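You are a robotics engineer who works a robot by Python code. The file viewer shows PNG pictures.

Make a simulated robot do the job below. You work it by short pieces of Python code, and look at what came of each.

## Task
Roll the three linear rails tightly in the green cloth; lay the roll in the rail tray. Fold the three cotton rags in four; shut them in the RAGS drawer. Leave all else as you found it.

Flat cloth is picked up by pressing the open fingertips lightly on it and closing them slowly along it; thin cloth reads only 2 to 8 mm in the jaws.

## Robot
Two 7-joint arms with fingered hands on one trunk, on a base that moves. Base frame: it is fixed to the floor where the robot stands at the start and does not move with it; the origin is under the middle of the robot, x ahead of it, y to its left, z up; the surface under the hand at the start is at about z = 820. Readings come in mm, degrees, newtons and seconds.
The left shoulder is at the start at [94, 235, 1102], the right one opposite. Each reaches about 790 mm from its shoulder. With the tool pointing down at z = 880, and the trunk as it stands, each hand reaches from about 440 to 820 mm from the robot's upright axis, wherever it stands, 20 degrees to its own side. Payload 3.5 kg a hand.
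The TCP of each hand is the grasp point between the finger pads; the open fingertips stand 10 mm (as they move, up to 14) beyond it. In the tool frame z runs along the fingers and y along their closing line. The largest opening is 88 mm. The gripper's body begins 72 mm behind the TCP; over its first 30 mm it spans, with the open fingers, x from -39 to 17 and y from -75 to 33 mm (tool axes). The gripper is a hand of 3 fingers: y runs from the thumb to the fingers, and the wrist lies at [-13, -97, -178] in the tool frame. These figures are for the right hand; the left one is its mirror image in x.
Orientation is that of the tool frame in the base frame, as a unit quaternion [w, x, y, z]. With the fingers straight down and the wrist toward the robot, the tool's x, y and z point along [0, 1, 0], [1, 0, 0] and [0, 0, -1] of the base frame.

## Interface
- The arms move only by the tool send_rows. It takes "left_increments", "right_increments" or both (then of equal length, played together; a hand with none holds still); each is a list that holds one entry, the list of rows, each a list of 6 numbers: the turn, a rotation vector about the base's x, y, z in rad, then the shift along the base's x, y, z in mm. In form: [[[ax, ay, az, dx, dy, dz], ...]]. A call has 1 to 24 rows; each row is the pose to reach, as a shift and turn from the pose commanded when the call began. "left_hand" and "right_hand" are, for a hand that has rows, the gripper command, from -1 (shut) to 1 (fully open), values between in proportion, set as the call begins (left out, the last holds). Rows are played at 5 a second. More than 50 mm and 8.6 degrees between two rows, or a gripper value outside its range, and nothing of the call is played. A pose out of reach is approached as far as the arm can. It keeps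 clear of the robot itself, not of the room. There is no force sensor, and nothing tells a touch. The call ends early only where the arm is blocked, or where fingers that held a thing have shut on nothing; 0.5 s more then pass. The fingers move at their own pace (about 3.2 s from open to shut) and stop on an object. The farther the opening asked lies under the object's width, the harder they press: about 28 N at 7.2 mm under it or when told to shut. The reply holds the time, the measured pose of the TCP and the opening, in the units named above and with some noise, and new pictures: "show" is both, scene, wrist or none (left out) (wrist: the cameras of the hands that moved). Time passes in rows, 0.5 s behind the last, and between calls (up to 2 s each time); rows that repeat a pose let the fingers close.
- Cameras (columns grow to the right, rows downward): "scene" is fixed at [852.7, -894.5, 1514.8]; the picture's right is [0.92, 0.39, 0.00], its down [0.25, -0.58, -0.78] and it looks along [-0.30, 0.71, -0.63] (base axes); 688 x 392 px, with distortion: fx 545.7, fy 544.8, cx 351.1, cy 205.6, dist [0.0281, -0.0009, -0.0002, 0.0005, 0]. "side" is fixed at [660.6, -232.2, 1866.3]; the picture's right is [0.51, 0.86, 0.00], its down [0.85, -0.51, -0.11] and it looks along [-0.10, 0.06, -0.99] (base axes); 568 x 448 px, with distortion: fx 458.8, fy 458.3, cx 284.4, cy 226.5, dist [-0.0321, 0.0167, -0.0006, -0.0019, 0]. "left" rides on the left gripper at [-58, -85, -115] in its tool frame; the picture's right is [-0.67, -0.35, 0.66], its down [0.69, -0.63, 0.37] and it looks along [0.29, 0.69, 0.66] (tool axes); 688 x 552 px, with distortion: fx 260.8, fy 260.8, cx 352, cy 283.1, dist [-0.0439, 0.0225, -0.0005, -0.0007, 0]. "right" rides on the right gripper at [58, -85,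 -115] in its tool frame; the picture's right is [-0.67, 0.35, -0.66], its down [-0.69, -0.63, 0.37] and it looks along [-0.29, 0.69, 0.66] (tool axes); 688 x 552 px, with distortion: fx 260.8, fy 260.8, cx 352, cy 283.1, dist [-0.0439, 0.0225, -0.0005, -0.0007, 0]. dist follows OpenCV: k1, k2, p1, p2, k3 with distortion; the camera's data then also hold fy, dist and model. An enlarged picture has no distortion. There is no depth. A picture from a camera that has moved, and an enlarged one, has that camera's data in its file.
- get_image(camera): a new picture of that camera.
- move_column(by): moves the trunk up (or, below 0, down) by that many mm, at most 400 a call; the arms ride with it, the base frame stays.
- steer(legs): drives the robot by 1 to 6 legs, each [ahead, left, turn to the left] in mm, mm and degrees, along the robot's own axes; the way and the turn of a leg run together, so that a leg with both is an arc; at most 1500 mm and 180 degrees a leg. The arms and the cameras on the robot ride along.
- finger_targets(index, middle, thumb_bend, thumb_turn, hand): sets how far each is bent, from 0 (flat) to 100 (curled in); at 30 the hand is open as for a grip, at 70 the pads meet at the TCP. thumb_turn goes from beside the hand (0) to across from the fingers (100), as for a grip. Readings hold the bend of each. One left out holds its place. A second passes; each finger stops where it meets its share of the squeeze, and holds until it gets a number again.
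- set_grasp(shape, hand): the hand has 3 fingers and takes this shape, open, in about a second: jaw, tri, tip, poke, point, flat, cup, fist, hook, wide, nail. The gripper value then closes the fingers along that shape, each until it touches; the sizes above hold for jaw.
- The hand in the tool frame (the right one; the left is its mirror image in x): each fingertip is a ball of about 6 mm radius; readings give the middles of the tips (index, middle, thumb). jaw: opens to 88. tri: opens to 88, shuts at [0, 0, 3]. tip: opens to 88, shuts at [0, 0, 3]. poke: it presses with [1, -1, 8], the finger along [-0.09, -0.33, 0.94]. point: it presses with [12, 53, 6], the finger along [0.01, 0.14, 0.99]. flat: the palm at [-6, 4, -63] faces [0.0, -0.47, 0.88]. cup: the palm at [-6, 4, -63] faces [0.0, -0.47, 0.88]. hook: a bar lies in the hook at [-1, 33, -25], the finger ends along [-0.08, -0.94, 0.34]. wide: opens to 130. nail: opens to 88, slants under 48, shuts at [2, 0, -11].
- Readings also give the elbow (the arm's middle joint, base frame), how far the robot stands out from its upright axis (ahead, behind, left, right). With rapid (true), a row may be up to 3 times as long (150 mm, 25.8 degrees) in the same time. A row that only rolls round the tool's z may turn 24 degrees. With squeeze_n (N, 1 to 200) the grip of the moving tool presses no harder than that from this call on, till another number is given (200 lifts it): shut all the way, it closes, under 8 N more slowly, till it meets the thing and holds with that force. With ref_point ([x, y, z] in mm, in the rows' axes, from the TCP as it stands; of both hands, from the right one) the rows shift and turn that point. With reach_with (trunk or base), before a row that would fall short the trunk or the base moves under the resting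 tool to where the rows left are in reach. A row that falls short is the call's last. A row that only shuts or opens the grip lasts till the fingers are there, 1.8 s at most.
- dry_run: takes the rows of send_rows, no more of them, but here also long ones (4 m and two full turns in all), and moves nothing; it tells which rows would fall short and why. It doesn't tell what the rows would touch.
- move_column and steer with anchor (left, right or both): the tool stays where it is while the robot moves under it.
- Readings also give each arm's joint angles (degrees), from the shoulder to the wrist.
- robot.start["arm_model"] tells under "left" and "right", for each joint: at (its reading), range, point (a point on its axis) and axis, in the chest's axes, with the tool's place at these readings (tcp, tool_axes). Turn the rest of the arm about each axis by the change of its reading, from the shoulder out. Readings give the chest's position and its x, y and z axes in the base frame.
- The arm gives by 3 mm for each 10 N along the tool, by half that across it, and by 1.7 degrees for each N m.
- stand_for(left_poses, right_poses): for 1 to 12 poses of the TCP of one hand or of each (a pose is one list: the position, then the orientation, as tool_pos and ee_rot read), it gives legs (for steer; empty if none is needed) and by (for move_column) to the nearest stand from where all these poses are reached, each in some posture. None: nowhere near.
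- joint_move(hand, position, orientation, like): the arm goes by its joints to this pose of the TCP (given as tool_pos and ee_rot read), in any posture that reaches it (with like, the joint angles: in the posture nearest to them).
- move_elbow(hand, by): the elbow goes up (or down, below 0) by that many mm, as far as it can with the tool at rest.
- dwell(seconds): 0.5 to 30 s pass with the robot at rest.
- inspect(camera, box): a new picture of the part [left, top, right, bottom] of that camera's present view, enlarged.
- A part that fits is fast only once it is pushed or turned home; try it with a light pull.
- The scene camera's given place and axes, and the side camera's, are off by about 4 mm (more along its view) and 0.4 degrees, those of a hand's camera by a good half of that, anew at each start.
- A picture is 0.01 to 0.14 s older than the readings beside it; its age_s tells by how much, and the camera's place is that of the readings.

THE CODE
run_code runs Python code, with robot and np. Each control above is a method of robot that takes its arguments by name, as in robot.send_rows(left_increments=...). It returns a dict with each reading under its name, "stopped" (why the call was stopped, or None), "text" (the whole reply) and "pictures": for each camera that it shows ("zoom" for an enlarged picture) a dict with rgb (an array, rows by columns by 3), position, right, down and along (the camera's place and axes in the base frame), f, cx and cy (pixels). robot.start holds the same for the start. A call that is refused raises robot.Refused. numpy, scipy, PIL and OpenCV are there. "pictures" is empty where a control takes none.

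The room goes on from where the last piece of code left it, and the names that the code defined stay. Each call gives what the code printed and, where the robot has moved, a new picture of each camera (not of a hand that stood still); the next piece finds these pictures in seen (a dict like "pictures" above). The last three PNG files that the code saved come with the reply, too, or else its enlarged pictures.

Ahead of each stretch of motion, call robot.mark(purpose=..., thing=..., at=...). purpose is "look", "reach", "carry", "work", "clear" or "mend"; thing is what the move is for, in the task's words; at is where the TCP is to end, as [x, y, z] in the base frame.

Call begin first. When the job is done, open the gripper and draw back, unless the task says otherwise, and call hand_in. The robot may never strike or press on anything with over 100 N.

Request:
begin()

```text
The code runs in /workdir/runs/start0.
clock: 0.0
left_tool_pos: [462.8, 124.4, 968.8]
left_ee_rot: [0.001, 0.707, 0.707, -0.001]
left_width: 87.5
left_shape: jaw
left_bend: [30.0, 30.0, 30.0, 97.0]
left_fingertips: [[-5.1, 48.9, 1.7], [8.6, 50.4, 2.9], [0.0, -50.5, 1.2]]
left_joint angles: [86.1, 62.1, -56.8, 132.7, 99.2, -116.8, 124.9]
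left_elbow: [332.0, 422.0, 1111.0]
right_tool_pos: [486.1, -279.9, 1036.4]
right_ee_rot: [0.0, 0.707, 0.708, 0.001]
right_width: 87.5
right_shape: jaw
right_bend: [30.0, 30.0, 30.0, 97.0]
right_fingertips: [[5.2, 48.9, 1.9], [-8.5, 49.9, 3.3], [-0.3, -49.6, 0.6]]
right_joint angles: [76.2, 92.2, -41.4, 125.6, -129.4, 93.7, -151.5]
right_elbow: [206.1, -510.0, 1160.0]
trunk travel left (down, up): [-176.0, 279.0]
robot x, y, heading: [1.0, 1.9, 0.1]
stands out: [550.0, 230.0, 490.0, 580.0]
chest position: [35.3, -0.6, 1095.6]
chest axes: [[0.9783, 0.0001, -0.2072], [0.0, 1.0, 0.0006], [0.2072, -0.0005, 0.9783]]
at 0 s; pictures: scene, right, left, side
```

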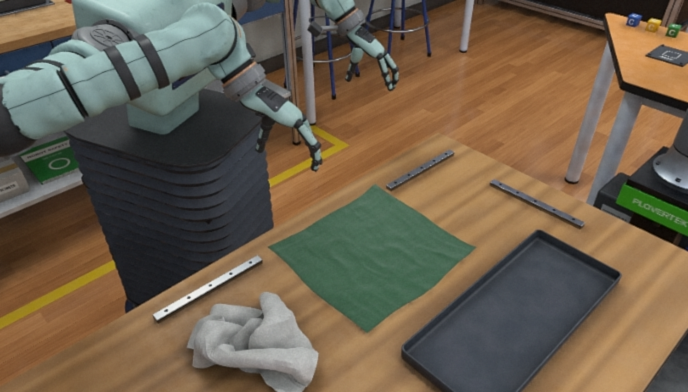

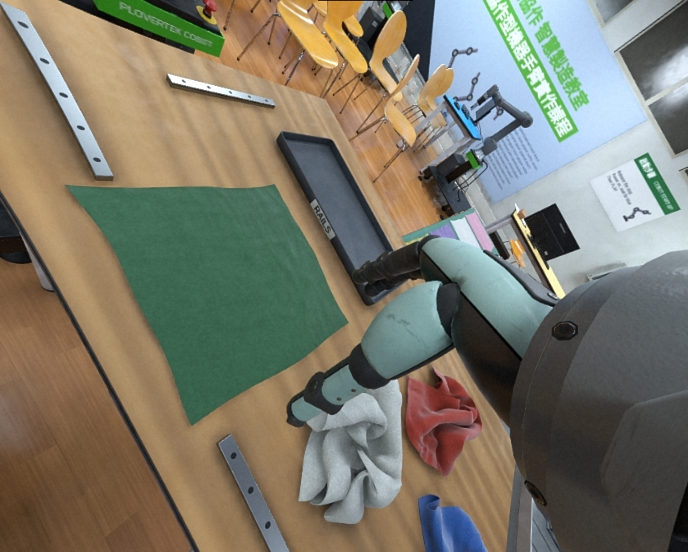

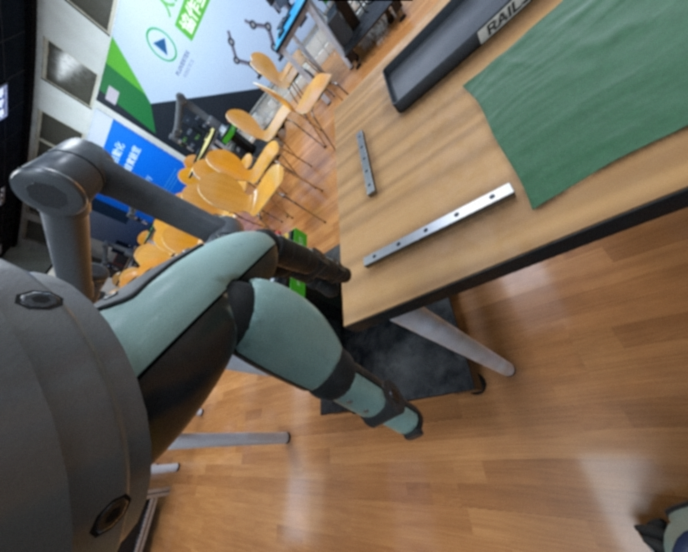

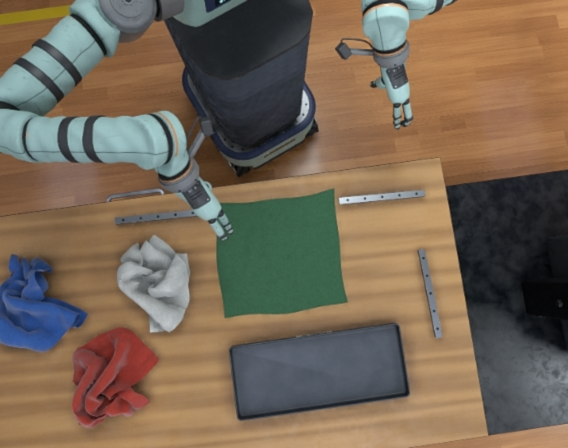

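```python
import numpy as np, json, os
from PIL import Image
np.set_printoptions(precision=3, suppress=True)
s=robot.start
for k,v in s.items():
    if k=='pictures':
        for c,p in v.items():
            print(c,{kk:(vv if kk!='rgb' else vv.shape) for kk,vv in p.items()})
    else: print(k,v)
print(os.listdir('.'))
print([m for m in dir(robot) if not m.startswith('_')])
```

```text
stopped None
text clock: 0.0
left_tool_pos: [462.8, 124.4, 968.8]
left_ee_rot: [0.001, 0.707, 0.707, -0.001]
left_width: 87.5
left_shape: jaw
left_bend: [30.0, 30.0, 30.0, 97.0]
left_fingertips: [[-5.1, 48.9, 1.7], [8.6, 50.4, 2.9], [0.0, -50.5, 1.2]]
left_joint angles: [86.1, 62.1, -56.8, 132.7, 99.2, -116.8, 124.9]
left_elbow: [332.0, 422.0, 1111.0]
right_tool_pos: [486.1, -279.9, 1036.4]
right_ee_rot: [0.0, 0.707, 0.708, 0.001]
right_width: 87.5
right_shape: jaw
right_bend: [30.0, 30.0, 30.0, 97.0]
right_fingertips: [[5.2, 48.9, 1.9], [-8.5, 49.9, 3.3], [-0.3, -49.6, 0.6]]
right_joint angles: [76.2, 92.2, -41.4, 125.6, -129.4, 93.7, -151.5]
right_elbow: [206.1, -510.0, 1160.0]
trunk travel left (down, up): [-176.0, 279.0]
robot x, y, heading: [1.0, 1.9, 0.1]
stands out: [550.0, 230.0, 490.0, 580.0]
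chest position: [35.3, -0.6, 1095.6]
chest axes: [[0.9783, 0.0001, -0.2072], [0.0, 1.0, 0.0006], [0.2072, -0.0005, 0.9783]]
clock 0.0
left_tool_pos [462.8, 124.4, 968.8]
left_ee_rot [0.001, 0.707, 0.707, -0.001]
left_width 87.5
left_shape jaw
left_bend [30.0, 30.0, 30.0, 97.0]
left_fingertips [[-5.1, 48.9, 1.7], [8.6, 50.4, 2.9], [0.0, -50.5, 1.2]]
left_joint angles [86.1, 62.1, -56.8, 132.7, 99.2, -116.8, 124.9]
left_elbow [332.0, 422.0, 1111.0]
right_tool_pos [486.1, -279.9, 1036.4]
right_ee_rot [0.0, 0.707, 0.708, 0.001]
right_width 87.5
right_shape jaw
right_bend [30.0, 30.0, 30.0, 97.0]
right_fingertips [[5.2, 48.9, 1.9], [-8.5, 49.9, 3.3], [-0.3, -49.6, 0.6]]
right_joint angles [76.2, 92.2, -41.4, 125.6, -129.4, 93.7, -151.5]
right_elbow [206.1, -510.0, 1160.0]
trunk travel left (down, up) [-176.0, 279.0]
robot x, y, heading [1.0, 1.9, 0.1]
stands out [550.0, 230.0, 490.0, 580.0]
chest position [35.3, -0.6, 1095.6]
chest axes [[0.9783, 0.0001, -0.2072], [0.0, 1.0, 0.0006], [0.2072, -0.0005, 0.9783]]
scene {'position': array([ 852.7, -894.5, 1514.8]), 'right': array([0.921, 0.391, 0.   ]), 'down': array([ 0.247, -0.582, -0.775]), 'along': array([-0.303,  0.714, -0.632]), 'f': 545.7, 'cx': 351.1, 'cy': 205.6, 'fy': 544.8, 'dist': array([ 0.028, -0.001, -0.   ,  0.001,  0.   ]), 'model': 'radial', 'age_s': 0.031, 'rgb': (392, 688, 3)}
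right {'position': array([ 400.5, -221.1, 1151.3]), 'right': array([ 0.348, -0.671,  0.654]), 'down': array([-0.628, -0.685, -0.368]), 'along': array([ 0.696, -0.283, -0.66 ]), 'f': 260.8, 'cx': 352.0, 'cy': 283.1, 'fy': 260.8, 'dist': array([-0.044,  0.022, -0.001, -0.001,  0.   ]), 'model': 'radial', 'age_s': 0.016, 'rgb': (552, 688, 3)}
left {'position': array([ 377.4,   66.6, 1083.1]), 'right': array([-0.348, -0.672, -0.654]), 'down': array([-0.629,  0.684, -0.368]), 'along': array([ 0.695,  0.283, -0.661]), 'f': 260.8, 'cx': 352.0, 'cy': 283.1, 'fy': 260.8, 'dist': array([-0.044,  0.022, -0.001, -0.001,  0.   ]), 'model': 'radial', 'age_s': 0.041, 'rgb': (552, 688, 3)}
side {'position': array([ 660.6, -232.2, 1866.3]), 'right': array([0.514, 0.858, 0.   ]), 'down': array([ 0.852, -0.511, -0.114]), 'along': array([-0.097,  0.058, -0.994]), 'f': 458.8, 'cx': 284.4, 'cy': 226.5, 'fy': 458.3, 'dist': array([-0.032,  0.017, -0.001, -0.002,  0.   ]), 'model': 'radial', 'age_s': 0.043, 'rgb': (448, 568, 3)}
arm_model {'left': {'at': [86.08, 62.06, -56.81, 132.65, 99.17, -116.77, 124.9], 'range': [[-66.0, 170.0], [-23.0, 147.0], [-147.0, 147.0], [2.0, 144.0], [-164.0, 164.0], [-164.0, 164.0], [-172.0, 172.0]], 'point': [[36.1, 173.6, 0.5], [55.9, 235.5, 18.3], [119.7, 297.7, 33.1], [286.7, 422.1, 76.7], [312.2, 331.9, 97.0], [308.6, 138.9, 119.8], [350.2, 138.7, 83.8]], 'axis': [[0.0009, -0.9555, -0.295], [0.065, -0.2943, 0.9535], [-0.7065, -0.6884, -0.1643], [0.3314, -0.1167, -0.9363], [0.0188, 0.993, -0.1171], [-0.8427, 0.4947, -0.2125], [-0.7565, 0.0033, 0.654]], 'slides': [False, False, False, False, False, False, False], 'tcp': [440.7, 125.4, -33.6], 'tool_axes': [[0.0003, 1.0, -0.0047], [0.9776, 0.0007, 0.2105], [0.2105, -0.0047, -0.9776]]}, 'right': {'at': [76.16, 92.24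, -41.37, 125.56, -129.39, 93.67, -151.46], 'range': [[-66.0, 170.0], [-23.0, 147.0], [-147.0, 147.0], [2.0, 144.0], [-164.0, 164.0], [-164.0, 164.0], [-172.0, 172.0]], 'point': [[36.0, -172.4, 0.7], [55.3, -235.3, 15.3], [77.9, -320.3, 35.9], [153.5, -509.1, 98.4], [218.9, -450.7, 137.5], [316.8, -291.6, 191.2], [358.4, -291.6, 155.2]], 'axis': [[-0.0011, -0.9552, 0.296], [-0.236, -0.2874, -0.9283], [0.2496, -0.9411, 0.228], [-0.5488, 0.0565, 0.8341], [0.5039, 0.8185, 0.2761], [0.1071, 0.761, -0.6399], [0.7571, 0.0013, -0.6534]], 'slides': [False, False, False, False, False, False, False], 'tcp': [449.1, -278.7, 37.8], 'tool_axes': [[-0.0016, 1.0, 0.0002], [0.9774, 0.0015, 0.2114], [0.2114, 0.0006, -0.9774]]}}
['now.json', '.link', '.new', '.mark', '.shown', 'printed.txt', 'pics']
['Refused', 'start']
at 0 s; pictures: none, as the robot has not moved
```

```python
import cv2
from scipy.spatial.transform import Rotation as Rot, Slerp
def K_of(p):
    return np.array([[p['f'],0,p['cx']],[0,p.get('fy',p['f']),p['cy']],[0,0,1.]])
def D_of(p):
    d=p.get('dist',None)
    return np.zeros(5) if d is None else np.array(d,float)
def Rc(p): return np.array([p['right'],p['down'],p['along']],float)
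def ray(p,u,v):
    n=cv2.undistortPointsIter(np.array([[[u,v]]],float),K_of(p),D_of(p),None,None,(3,50,1e-9))[0,0]
    d=Rc(p).T@np.array([n[0],n[1],1.]); return d/np.linalg.norm(d)
def onz(p,u,v,z=820):
    d=ray(p,u,v);o=np.array(p['position'],float);return o+d*(z-o[2])/d[2]
def proj(p,P):
    P=np.atleast_2d(np.array(P,float))
    X=(P-np.array(p['position']))@Rc(p).T
    uv,_=cv2.projectPoints(X,np.zeros(3),np.zeros(3),K_of(p),D_of(p))
    return uv[:,0,:]
def tri(*obs):
    A=np.zeros((3,3));b=np.zeros(3)
    for p,u,v in obs:
        d=ray(p,u,v);M=np.eye(3)-np.outer(d,d);A+=M;b+=M@np.array(p['position'])
    X=np.linalg.solve(A,b)
    return X,[float(np.linalg.norm(np.cross(X-np.array(p['position']),ray(p,u,v)))) for p,u,v in obs]
def save(img,name,scale=1):
    im=Image.fromarray(np.ascontiguousarray(img))
    if scale!=1: im=im.resize((int(im.width*scale),int(im.height*scale)),Image.LANCZOS)
    im.save(name)
P0=s['pictures']
r=robot.inspect(camera='side',box=[0,150,300,448]); z1=r['pictures']['zoom']
print({k:(v if k!='rgb' else v.shape) for k,v in z1.items()})
print(r['text'])
r=robot.inspect(camera='side',box=[200,140,500,448]); z2=r['pictures']['zoom']
r=robot.inspect(camera='scene',box=[130,130,688,392]); z3=r['pictures']['zoom']
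```

```text
{'position': array([ 660.6, -232.2, 1866.3]), 'right': array([0.514, 0.858, 0.   ]), 'down': array([ 0.852, -0.511, -0.114]), 'along': array([-0.097,  0.058, -0.994]), 'f': 679.6, 'cx': 434.0, 'cy': 114.1, 'age_s': 0.043, 'rgb': (447, 568, 3)}
1.48 times; it has an f, cx and cy of its own
at 0 s; pictures: 002_zoom.png, 003_zoom.png, 004_zoom.png
```

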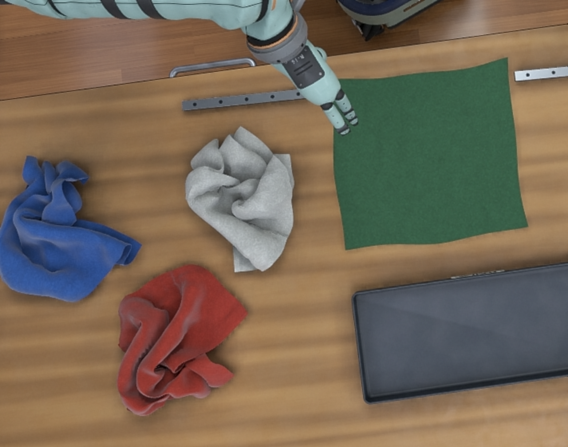

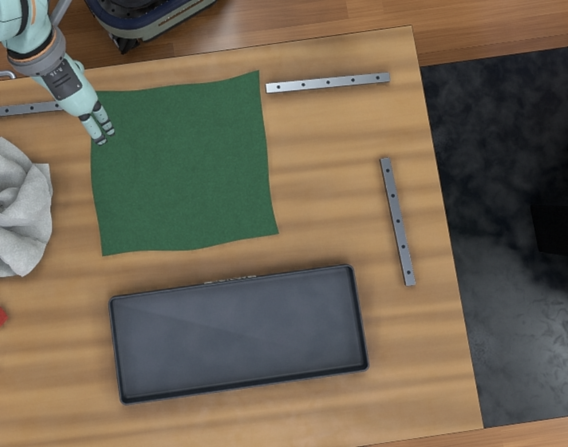

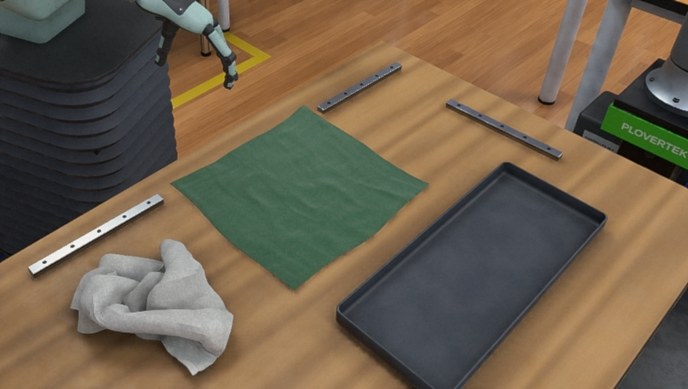

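```python
sc,sd,rt,lf=P0['scene'],P0['side'],P0['right'],P0['left']
print('cloth c1',tri((sc,375,185),(sd,334,189),(rt,66,185),(lf,533,208)))
print('cloth c2',tri((sc,476,247),(sd,347,302),(rt,275,184),(lf,464,86)))
print('cloth c3',tri((sc,368,332),(sd,225,318),(rt,348,322)))
print('cloth c4',tri((sc,269,246),(rt,192,425)))
for n,uv in dict(tcorner=(440,158),tedge=(0,217),tfar=(487,435),tedge2=(240,184)).items(): print(n,onz(sd,*uv))
print(tri((sc,443,133),(sd,440,158),(lf,343,326)))
def ortho(p,x0,x1,y0,y1,z=820,res=1.0,T=None):
    # picture: rows = -x (ahead up), cols = -y
    xs=np.arange(x1,x0,-res);ys=np.arange(y1,y0,-res)
    X,Y=np.meshgrid(xs,ys,indexing='ij')
    P=np.stack([X.ravel(),Y.ravel(),np.full(X.size,z)],1)
    if T is not None: P=T(P)
    C=(P-np.array(p['position']))@Rc(p).T
    x=C[:,0]/C[:,2];y=C[:,1]/C[:,2];d=D_of(p);r2=x*x+y*y
    k=1+d[0]*r2+d[1]*r2**2+d[4]*r2**3
    xd=x*k+2*d[2]*x*y+d[3]*(r2+2*x*x);yd=y*k+d[2]*(r2+2*y*y)+2*d[3]*x*y
    u=p['f']*xd+p['cx'];v=p.get('fy',p['f'])*yd+p['cy']
    bad=(C[:,2]<=1)|(r2>4);u[bad]=-10;v[bad]=-10
    im=cv2.remap(p['rgb'],u.reshape(X.shape).astype(np.float32),v.reshape(X.shape).astype(np.float32),cv2.INTER_CUBIC)
    return im
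def grid(im,x0,x1,y0,y1,res,step=100):
    im=im.copy()
    for x in range(int(np.ceil(x0/step))*step,int(x1)+1,step):
        r=int((x1-x)/res);ov=im.copy();cv2.line(ov,(0,r),(im.shape[1],r),(255,255,0),1);im=cv2.addWeighted(ov,.35,im,.65,0);cv2.putText(im,str(x),(2,r-2),0,0.4,(255,255,255),1)
    for y in range(int(np.ceil(y0/step))*step,int(y1)+1,step):
        c=int((y1-y)/res);ov=im.copy();cv2.line(ov,(c,0),(c,im.shape[0]),(255,255,0),1);im=cv2.addWeighted(ov,.35,im,.65,0);cv2.putText(im,str(y),(c+2,12),0,0.4,(255,255,255),1)
    return im
a=(0,1300,-1200,500)
save(grid(ortho(sd,*a,res=1.5),*a,1.5),'o.png')
```

```text
cloth c1 (array([541.54 , -31.208, 824.435]), [0.7676775716895616, 3.4889101053258105, 2.081802371161292, 3.6923141379895656])
cloth c2 (array([ 777.533, -139.999,  826.771]), [1.9906322399337701, 1.650257194130656, 0.8358756285814308, 3.46549327006254])
cloth c3 (array([ 668.005, -390.787,  824.231]), [0.7660033611041853, 0.8819468148392008, 1.375194882524527])
cloth c4 (array([ 432.145, -283.84 ,  827.369]), [1.3166105398408692, 1.3166105398408319])
tcorner [607.114 226.14  820.   ]
tedge [ 200.565 -724.207  820.   ]
tfar [1186.646  -25.01   820.   ]
tedge2 [ 419.863 -207.926  820.   ]
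(array([610.22 , 228.788, 817.124]), [6.131144191790547, 3.5133459676965058, 3.096835671878728])
at 0 s; pictures: o.png
```

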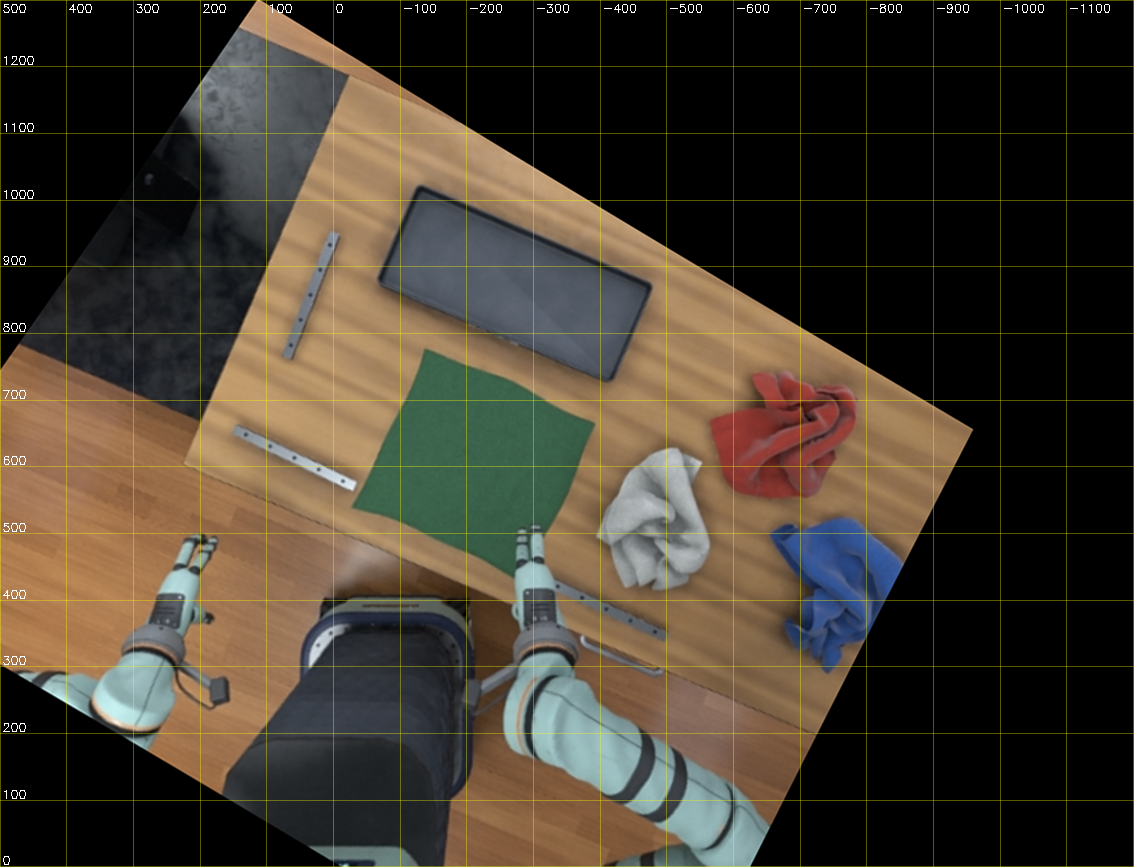

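```python
r=robot.inspect(camera='scene',box=[145,245,275,330]); zr1=r['pictures']['zoom']
r=robot.inspect(camera='side',box=[95,170,215,250]); zh=r['pictures']['zoom']
r=robot.inspect(camera='left',box=[340,150,560,290]); zl=r['pictures']['zoom']
```

```text
at 0 s; pictures: 005_zoom.png, 006_zoom.png, 007_zoom.png
```

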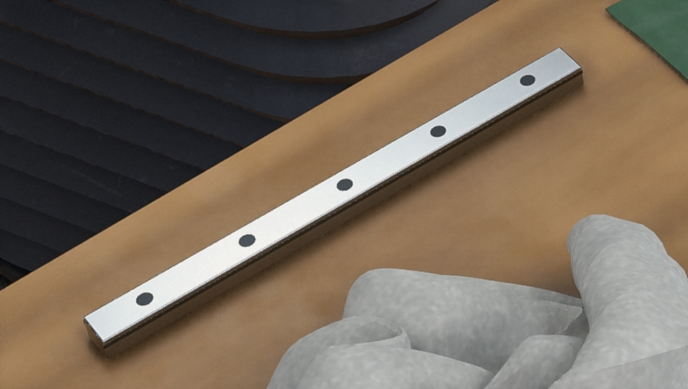

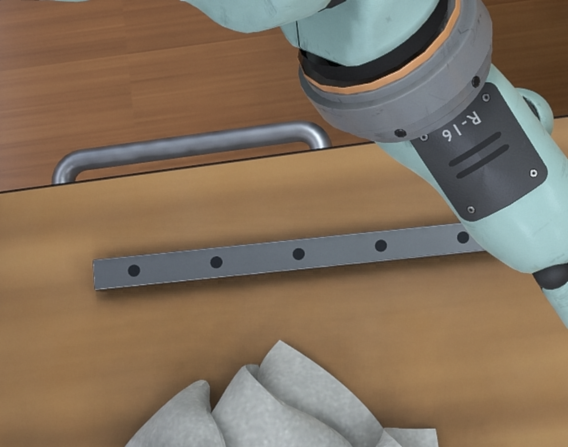

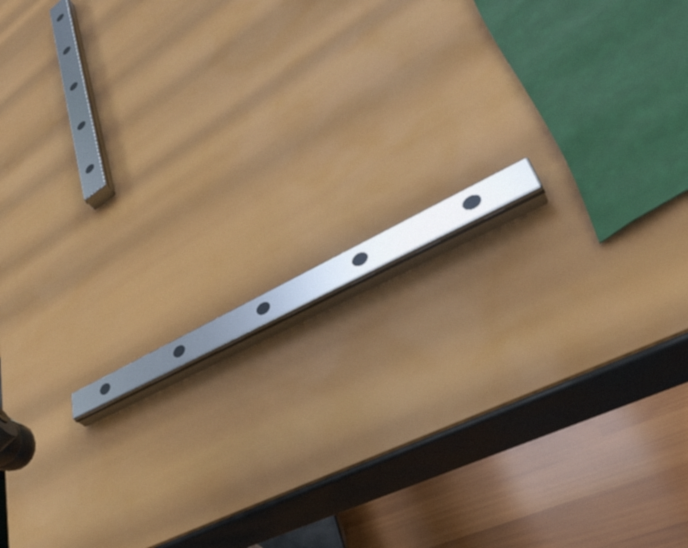

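```python
r=robot.inspect(camera='scene',box=[370,135,600,240]); zr2=r['pictures']['zoom']
r=robot.inspect(camera='side',box=[320,150,480,350]); zr3=r['pictures']['zoom']
r=robot.inspect(camera='right',box=[0,170,330,552]); zr4=r['pictures']['zoom']
```

```text
at 0 s; pictures: 008_zoom.png, 009_zoom.png, 010_zoom.png
```

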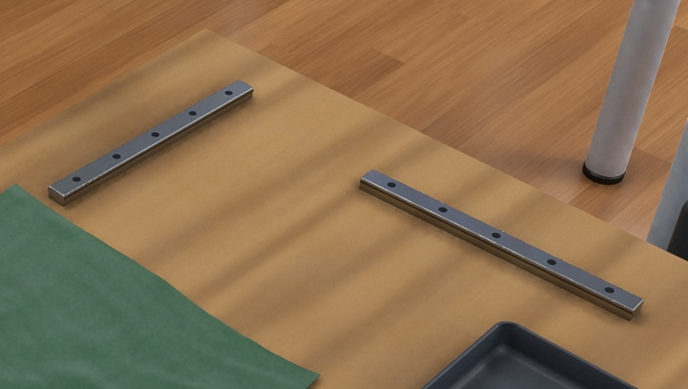

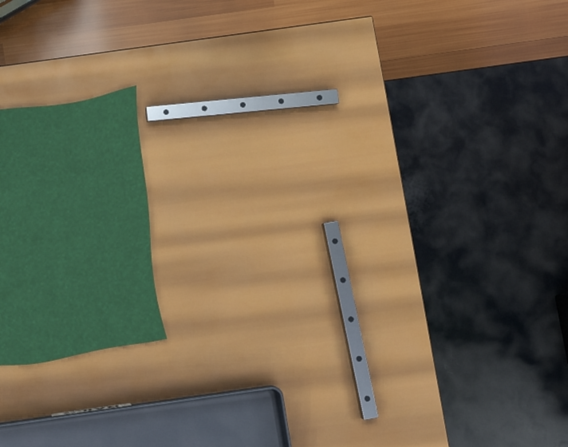

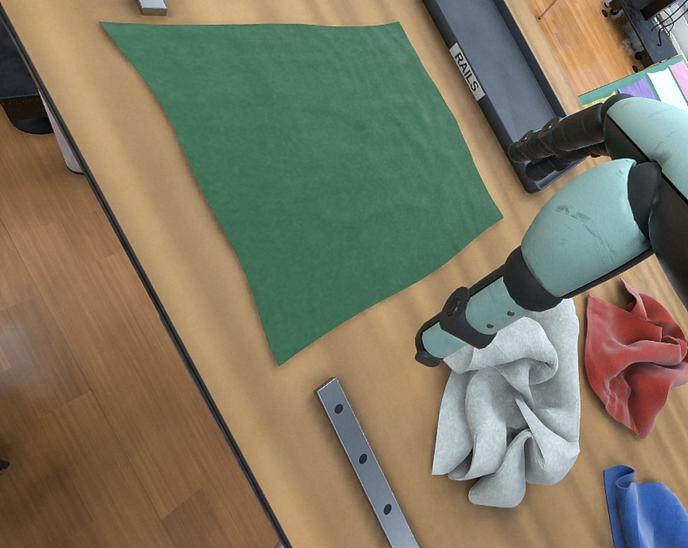

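```python
# rail A (left near)
A_sc=[(77,179),(116.5,156.5),(155,134.5),(192.5,113),(228.5,93)]
A_sd=[(166,112),(204.5,108.3),(243,104.7),(281,101.3),(319.5,97.7)]
A_l=[(472,202),(360,259),(263,308),(179,351),(105,388.5)]
for a,b,c in zip(A_sc,A_sd,A_l): print('A',tri((zr2,*a),(zr3,*b)),tri((zr2,*a),(zr3,*b),(zl,*c)))
B_sc=[(391,185),(443,210),(496.5,235.5),(551.5,262),(609.5,290)]
B_sd=[(335,241),(343,280),(351,319),(359,358.5),(367,398.5)]
for a,b in zip(B_sc,B_sd): print('B',tri((zr2,*a),(zr3,*b)))
C_sc=[(145,299),(247,240.5),(345,184.5),(438,131.5),(528,80)]
C_sd=[(134,271),(216.5,262.5),(298.5,254),(381,246),(463,237.5)]
for a,b in zip(C_sc,C_sd): print('C',tri((zr1,*a),(zh,*b)))
for a,b,c in zip(C_sc[2:],C_sd[2:],[(388,509.5),(363.5,459),(339,408.5)]): print('C3',tri((zr1,*a),(zh,*b),(zr4,*c)))
print('corner',tri((zr2,206,30),(zr3,372,16.5)))
print('railend top',onz(zr1,105,343,836),onz(zr1,84,319,836), onz(zr1,582,70,836),onz(zr1,560,48,836))
top=onz(zr1,105,343,836)
for dz in (8,10,12,14): print(dz,proj(zr1,top-[0,0,dz]))
```

```text
A (array([581.216, -15.962, 831.367]), [0.18928001839014194, 0.18928001839036246]) (array([580.589, -18.648, 832.799]), [1.234395721509912, 2.5718408003777347, 3.581158248804683])
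A (array([598.22 ,  20.193, 831.28 ]), [0.36121182061042373, 0.361211820610535]) (array([597.739,  17.565, 832.476]), [0.9140934925662717, 2.543698617650473, 3.33152993825361])
A (array([615.425,  56.245, 831.58 ]), [0.45059798217174785, 0.4505979821717109]) (array([615.03 ,  53.873, 832.349]), [0.7960476821058856, 2.368809873948382, 3.081378836842179])
A (array([632.772,  91.582, 832.598]), [0.3246448039211154, 0.3246448039215013]) (array([632.283,  90.053, 832.235]), [1.1616031403404548, 1.83681941976848, 2.875232699536906])
A (array([649.982, 127.847, 832.27 ]), [0.3969096822105324, 0.3969096822104811]) (array([649.633, 126.426, 831.85 ]), [1.0661590564099146, 1.7431200622445824, 2.6526252298459525])
B (array([783.01 ,  61.315, 831.956]), [0.07383356365772017, 0.07383356365747903])
B (array([820.642,  46.899, 831.832]), [0.3682298358245524, 0.3682298358247016])
B (array([857.882,  32.525, 831.966]), [0.6280042238162779, 0.6280042238163633])
B (array([894.938,  17.917, 832.253]), [0.6498269228436889, 0.6498269228433956])
B (array([932.298,   3.25 , 832.345]), [0.8486530992424225, 0.8486530992425294])
C (array([ 355.424, -480.363,  827.222]), [1.1308641080419364, 1.1308641080420327])
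C (array([ 372.416, -443.975,  827.464]), [1.1269534580999643, 1.1269534581000058])
C (array([ 389.528, -407.654,  827.942]), [0.9354601031144413, 0.9354601031144144])
C (array([ 406.646, -371.417,  828.128]), [1.0213833466152096, 1.0213833466151157])
C (array([ 423.827, -335.075,  828.732]), [0.7924624146188791, 0.7924624146189136])
C3 (array([ 392.681, -408.195,  830.904]), [2.7615691942913214, 2.0980638550004342, 3.5645145231870083])
C3 (array([ 409.62 , -372.146,  831.343]), [2.7348681852858343, 2.0183363651780413, 3.2325961797536675])
C3 (array([ 426.591, -335.901,  832.002]), [2.47534273046326, 1.9433617709137712, 2.997277030435749])
corner (array([605.449, 226.998, 819.907]), [0.13172260795395732, 0.13172260795376334])
railend top [ 360.136 -507.044  836.   ] [ 346.738 -501.383  836.   ] [ 443.808 -328.411  836.   ] [ 429.889 -321.279  836.   ]
8 [[110.181 357.818]]
10 [[111.468 361.52 ]]
12 [[112.752 365.212]]
14 [[114.032 368.893]]
at 0 s; pictures: none, as the robot has not moved
```

```python
def zoom(cam,c,half):
    H,W=P0[cam]['rgb'].shape[:2]
    hx=half;hy=half*H/W
    x0=min(max(c[0]-hx,0),W-2*hx);y0=min(max(c[1]-hy,0),H-2*hy)
    return robot.inspect(camera=cam,box=[int(x0),int(y0),int(x0+2*hx),int(y0+2*hy)])['pictures']['zoom']
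def zoomP(cam,P,half,pic=None):
    pic=pic or robot.get_image(camera=cam)['pictures'][cam]
    return zoom(cam,proj(pic,P)[0],half)
za=zoom('scene',(368,325),57)
zb=zoom('left',(520,195),57)
zc=zoom('right',(205,425),57)
```

```text
at 0 s; pictures: 011_zoom.png, 012_zoom.png, 013_zoom.png
```

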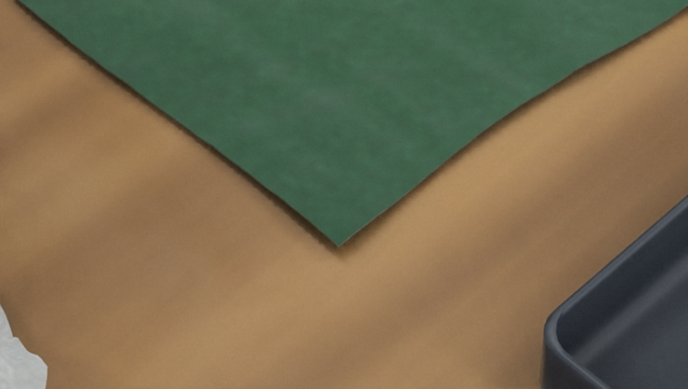

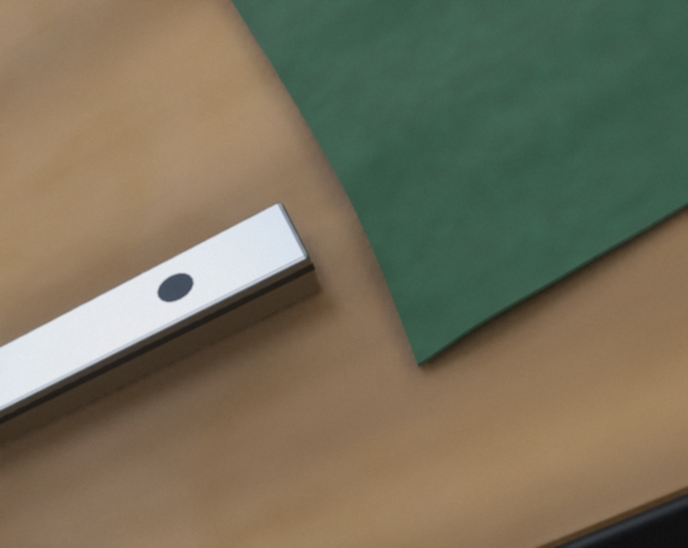

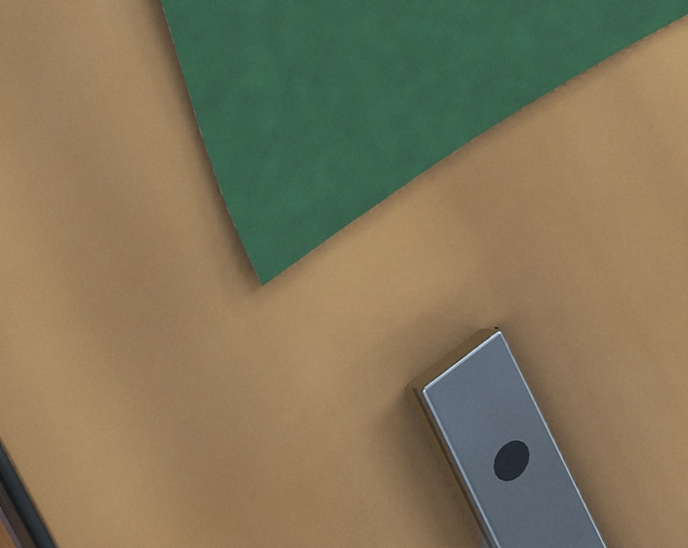

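```python
zd=robot.inspect(camera='right',box=[0,0,290,232])['pictures']['zoom']
ze=robot.inspect(camera='left',box=[330,20,500,210])['pictures']['zoom']
zf=robot.inspect(camera='scene',box=[255,170,490,340])['pictures']['zoom']
```

```text
at 0 s; pictures: 014_zoom.png, 015_zoom.png, 016_zoom.png
```

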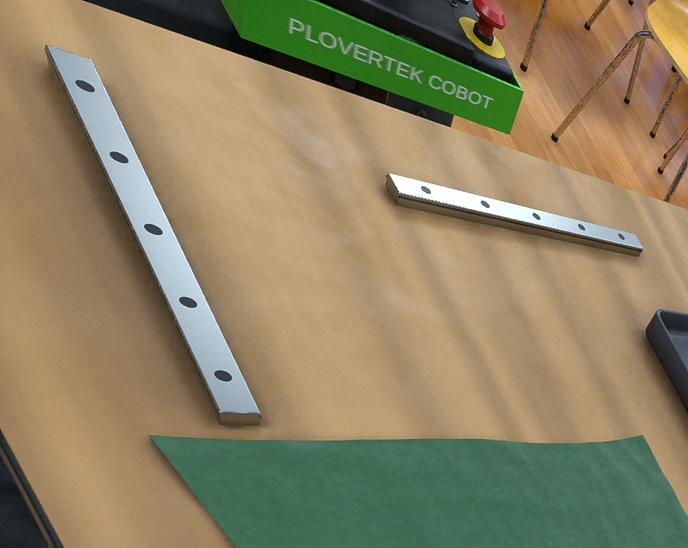

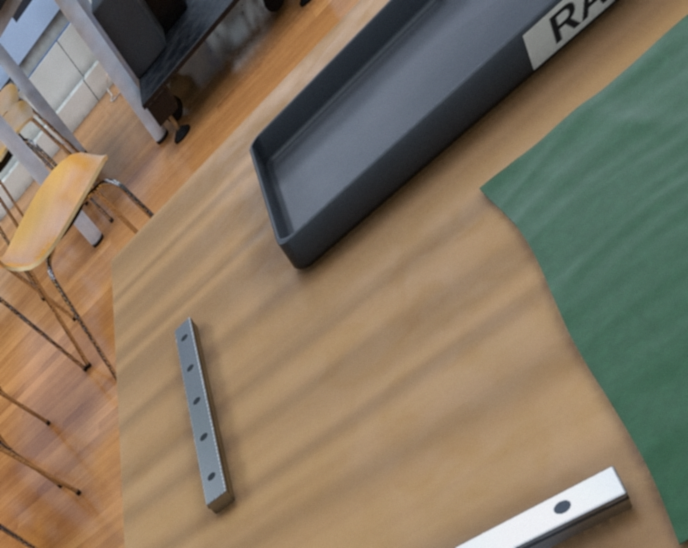

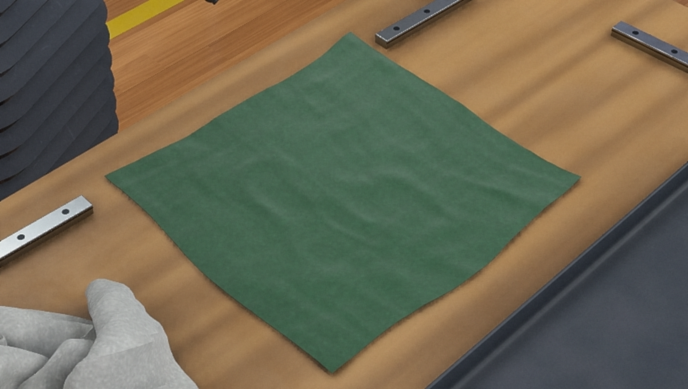

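```python
from scipy.optimize import least_squares
OBS=[]
def meta(p): return {k:v for k,v in p.items() if k!='rgb'}
def addobs(name,cam,p,uv,sig=0.6): OBS.append((name,cam,meta(p),np.array(uv,float),sig))
A_r=[(223,376),(188,302.3),(153.5,229.5),(119,157),(85.5,86)]
B_r=[(426,190.5),(485,204),(536.5,216),(581.5,227),(621.5,236.5)]
B_l=[(211,476),(203.5,436.5),(196.5,400.5),(190,368),(184.3,337.5)]
for i in range(5):
    addobs(f'A{i}','scene',zr2,A_sc[i]);addobs(f'A{i}','side',zr3,A_sd[i]);addobs(f'A{i}','left',zl,A_l[i]);addobs(f'A{i}','right',zd,A_r[i])
    addobs(f'B{i}','scene',zr2,B_sc[i]);addobs(f'B{i}','side',zr3,B_sd[i]);addobs(f'B{i}','left',ze,B_l[i]);addobs(f'B{i}','right',zd,B_r[i])
    addobs(f'C{i}','scene',zr1,C_sc[i]);addobs(f'C{i}','side',zh,C_sd[i])
for i,c in zip((2,3,4),[(388,509.5),(363.5,459),(339,408.5)]): addobs(f'C{i}','right',zr4,c)
addobs('g1','scene',zf,(350.5,31.5),1);addobs('g1','side',zr3,(135.5,85),1);addobs('g1','left',zb,(420,363),1.5);addobs('g1','right',zd,(149.5,435),1)
addobs('g2','scene',zf,(581,177.5),1);addobs('g2','side',zr3,(166.5,339),1);addobs('g2','left',ze,(481,188),1);addobs('g2','right',zd,(643,435),1)
addobs('g3','scene',za,(340,246),1.5);addobs('g3','side',z1,(345.5,249.5),1);addobs('g3','right',zr4,(503,217),1)
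addobs('g4','scene',zf,(105,176),1);addobs('g4','right',zc,(262,286),1.5)
addobs('tc','scene',zr2,(206,30),1);addobs('tc','side',zr3,(372,16.5),1)
CAMS=['scene','side','left','right']
COR={c:np.zeros(6) for c in CAMS}
def corr(p,cam,c=None):
    c=COR[cam] if c is None else c
    R=Rc(p); U,_,Vt=np.linalg.svd(R); R=U@Vt
    q=dict(p); q['position']=np.array(p['position'],float)+R.T@c[:3]
    R2=Rot.from_rotvec(np.radians(c[3:])).as_matrix()@R
    q['right'],q['down'],q['along']=R2; return q
def bundle(extra=None):
    names=sorted(set(o[0] for o in OBS))
    X0=[tri(*[(corr(o[2],o[1]),*o[3]) for o in OBS if o[0]==n])[0] for n in names]
    x0=np.r_[np.concatenate([COR[c] for c in CAMS]),np.ravel(X0)]
    def res(x):
        C={c:x[6*i:6*i+6] for i,c in enumerate(CAMS)};X=dict(zip(names,x[24:].reshape(-1,3)))
        r=[]
        for n,cam,p,uv,sg in OBS: r+=list((proj(corr(p,cam,C[cam]),X[n])[0]-uv)/sg)
        for c in CAMS:
            k=1 if c in('scene','side') else 0.6
            r+=list(C[c][:3]/(np.array([2.5,2.5,4])*k))+list(C[c][3:]/(0.27*k))
        zs=[X[f'{a}{i}'][2] for a in 'ABC' for i in range(5)]
        r+=list((np.array(zs)-np.mean(zs))/0.3)
        for a in 'ABC': r.append((np.linalg.norm(X[a+'0']-X[a+'4'])-160)/0.3)
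        if extra: r+=list(extra(C,X))
        return np.array(r)
    sol=least_squares(res,x0,loss='soft_l1')
    for i,c in enumerate(CAMS): COR[c]=sol.x[6*i:6*i+6]
    print('rms',np.sqrt(np.mean(sol.fun**2)));
    for c in CAMS: print(c,COR[c])
    return dict(zip(names,sol.x[24:].reshape(-1,3)))
X=bundle()
for n in X: print(n,X[n])
```

```text
rms 0.36556487905071977
scene [0.398 1.152 3.209 0.061 0.017 0.011]
side [-0.26   0.02  -1.736  0.123  0.122  0.209]
left [-0.766 -0.242  5.577  0.029  0.013 -0.091]
right [ 0.195  1.17  -4.329  0.098 -0.099  0.208]
A0 [581.461 -18.84  830.224]
A1 [598.515  17.334 830.228]
A2 [615.678  53.533 830.278]
A3 [632.694  89.741 830.361]
A4 [649.86  125.823 830.327]
B0 [783.053  59.413 830.278]
B1 [820.635  45.224 830.241]
B2 [857.975  30.948 830.301]
B3 [895.07   16.689 830.283]
B4 [932.483   2.23  830.31 ]
C0 [ 358.778 -483.703  830.298]
C1 [ 375.477 -447.429  830.256]
C2 [ 392.29  -411.141  830.291]
C3 [ 409.123 -375.004  830.241]
C4 [ 426.03  -338.572  830.312]
g1 [540.707 -29.38  822.205]
g2 [ 780.126 -139.419  823.392]
g3 [ 668.176 -394.542  822.742]
g4 [ 428.956 -285.948  822.578]
tc [605.167 225.241 817.388]
at 0 s; pictures: none, as the robot has not moved
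```

```python
zt=robot.inspect(camera='side',box=[0,180,120,274])['pictures']['zoom']
zt2=robot.inspect(camera='side',box=[215,290,425,448])['pictures']['zoom']
zt3=robot.inspect(camera='scene',box=[385,215,640,392])['pictures']['zoom']
AM=s['arm_model']
def fk_chest(h,q,full=False):
    m=AM[h];R=np.eye(3);t=np.zeros(3);pts=[];axs=[]
    for i in range(7):
        a=np.array(m['axis'][i]);a/=np.linalg.norm(a);p=np.array(m['point'][i])
        pts.append(R@p+t);axs.append(R@a)
        Ri=Rot.from_rotvec(a*np.radians(q[i]-m['at'][i])).as_matrix()
        t=R@(p-Ri@p)+t;R=R@Ri
    P=R@np.array(m['tcp'])+t;Rt=R@np.array(m['tool_axes']).T
    return (P,Rt,np.array(pts),np.array(axs)) if full else (P,Rt)
CP=np.array(s['chest position']);CA=np.array(s['chest axes']).T
for h in('left','right'):
    P,Rt,pts,axs=fk_chest(h,s[h+'_joint angles'],True);print(CP+CA@P,s[h+'_tool_pos']);print(CA@Rt);print(CP+pts@CA.T)
```

```text
[459.334 125.042 971.683] [462.8, 124.4, 968.8]
[[-0.     1.     0.004]
 [ 1.     0.    -0.004]
 [-0.003  0.004 -1.   ]]
[[  70.72   173.003 1088.713]
 [  93.781  234.894 1102.068]
 [ 159.228  297.129 1103.41 ]
 [ 331.566  421.616 1111.654]
 [ 360.679  331.397 1126.185]
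 [ 361.802  138.381 1149.092]
 [ 395.062  138.218 1105.27 ]]
[ 482.32  -278.909 1039.252] [486.1, -279.9, 1036.4]
[[-0.003  1.     0.004]
 [ 1.     0.003  0.001]
 [ 0.001  0.004 -1.   ]]
[[  70.664 -172.997 1088.722]
 [  92.576 -235.898 1098.981]
 [ 119.015 -320.89  1114.384]
 [ 206.06  -509.66  1159.713]
 [ 278.064 -451.173 1184.44 ]
 [ 384.752 -291.943 1216.767]
 [ 417.976 -291.896 1172.918]]
at 0 s; pictures: 017_zoom.png, 018_zoom.png, 019_zoom.png
```

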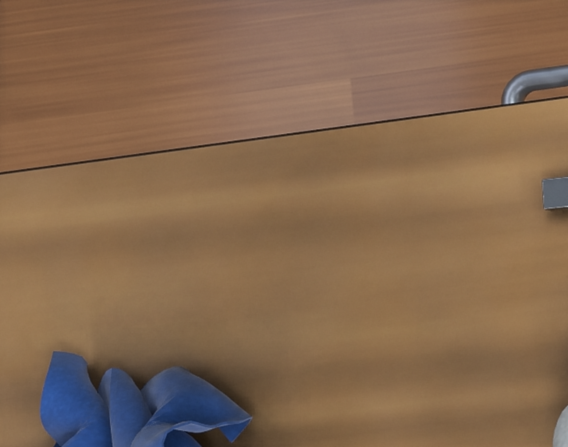

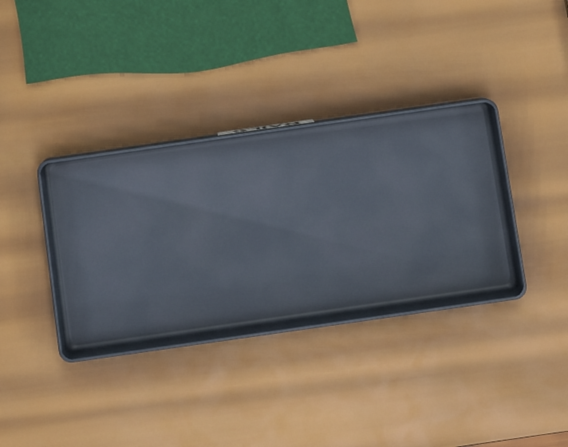

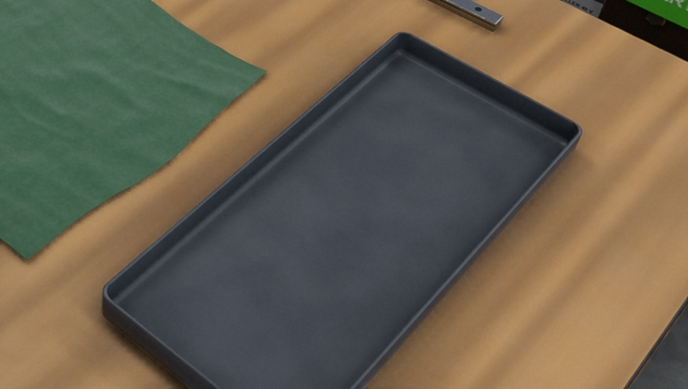

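```python
e1=onz(corr(zt,'side'),0,173.5);e2=onz(corr(zr3,'side'),372,16.5)
dv=(e2-e1)/np.linalg.norm(e2-e1);TH=np.arctan2(-dv[0],dv[1]);print('TH',np.degrees(TH))
RT=Rot.from_rotvec([0,0,TH]).as_matrix()   # table->base
def T2B(P): return np.array(P,float)@RT.T
def B2T(P): return np.array(P,float)@RT
print('edge',B2T(e1),B2T(e2),'far',B2T(onz(corr(zt2,'side'),568,432)))
for n in ['A0','A2','A4','B0','B2','B4','C0','C2','C4','g1','g2','g3','g4']: print(n,B2T(X[n]))
for a,b in [((104,289),(41,161)),((401,33),(494,101)),((581,130),(523,295))]:
    Pp,e=tri((corr(zt3,'scene'),*a),(corr(zt2,'side'),*b));print('tray',B2T(Pp),e)
print(B2T(onz(corr(zt2,'side'),62,359,845)))
for z in (700,750,780): print('handle',z,B2T(onz(corr(zh,'side'),75,160,z)),B2T(onz(corr(zh,'side'),310,131,z)))
for z in (100,200,300): print('basefront',z,onz(corr(sd,'side'),240,166,z),onz(corr(sd,'side'),313,125,z))
def tortho(p,cam,a,z=822,res=1.0,step=50):
    return grid(ortho(corr(p,cam),*a,z=z,res=res,T=T2B),*a,res,step)
save(tortho(sd,'side',(300,1150,-600,550),res=1.0,step=100),'o.png')
```

```text
TH -22.943527560045766
edge [ 469.668 -593.75   820.   ] [469.668 442.05  820.   ] far [1106.479  299.207  820.   ]
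A0 [542.805 209.318 830.224]
A2 [546.103 289.304 830.278]
A4 [549.401 369.2   830.327]
B0 [697.944 359.965 830.278]
B2 [778.036 362.959 830.301]
B4 [857.845 365.558 830.31 ]
C0 [ 518.953 -305.577  830.298]
C2 [ 521.528 -225.692  830.291]
C4 [ 524.31  -145.711  830.312]
g1 [509.384 183.725 822.205]
g2 [772.759 175.722 823.392]
g3 [ 769.118 -102.859  822.742]
g4 [506.49  -96.11  822.578]
tray [832.111 -95.667 843.998] [0.8787994772842138, 0.8787994772841423]
tray [833.405 277.157 842.178] [0.8553074021638292, 0.8553074021637388]
tray [988.369 275.279 843.86 ] [0.16883000617852265, 0.1688300061778998]
[987.248 -98.361 845.   ]
handle 700 [ 430.849 -375.561  700.   ] [ 432.283 -246.148  700.   ]
handle 750 [ 442.329 -357.627  750.   ] [ 443.702 -233.753  750.   ]
handle 780 [ 449.217 -346.866  780.   ] [ 450.554 -226.316  780.   ]
basefront 100 [ 193.036 -161.419  100.   ] [196.933 172.274 100.   ]
basefront 200 [ 219.484 -165.442  200.   ] [223.161 149.378 200.   ]
basefront 300 [ 245.933 -169.464  300.   ] [249.389 126.482 300.   ]
at 0 s; pictures: o.png
```

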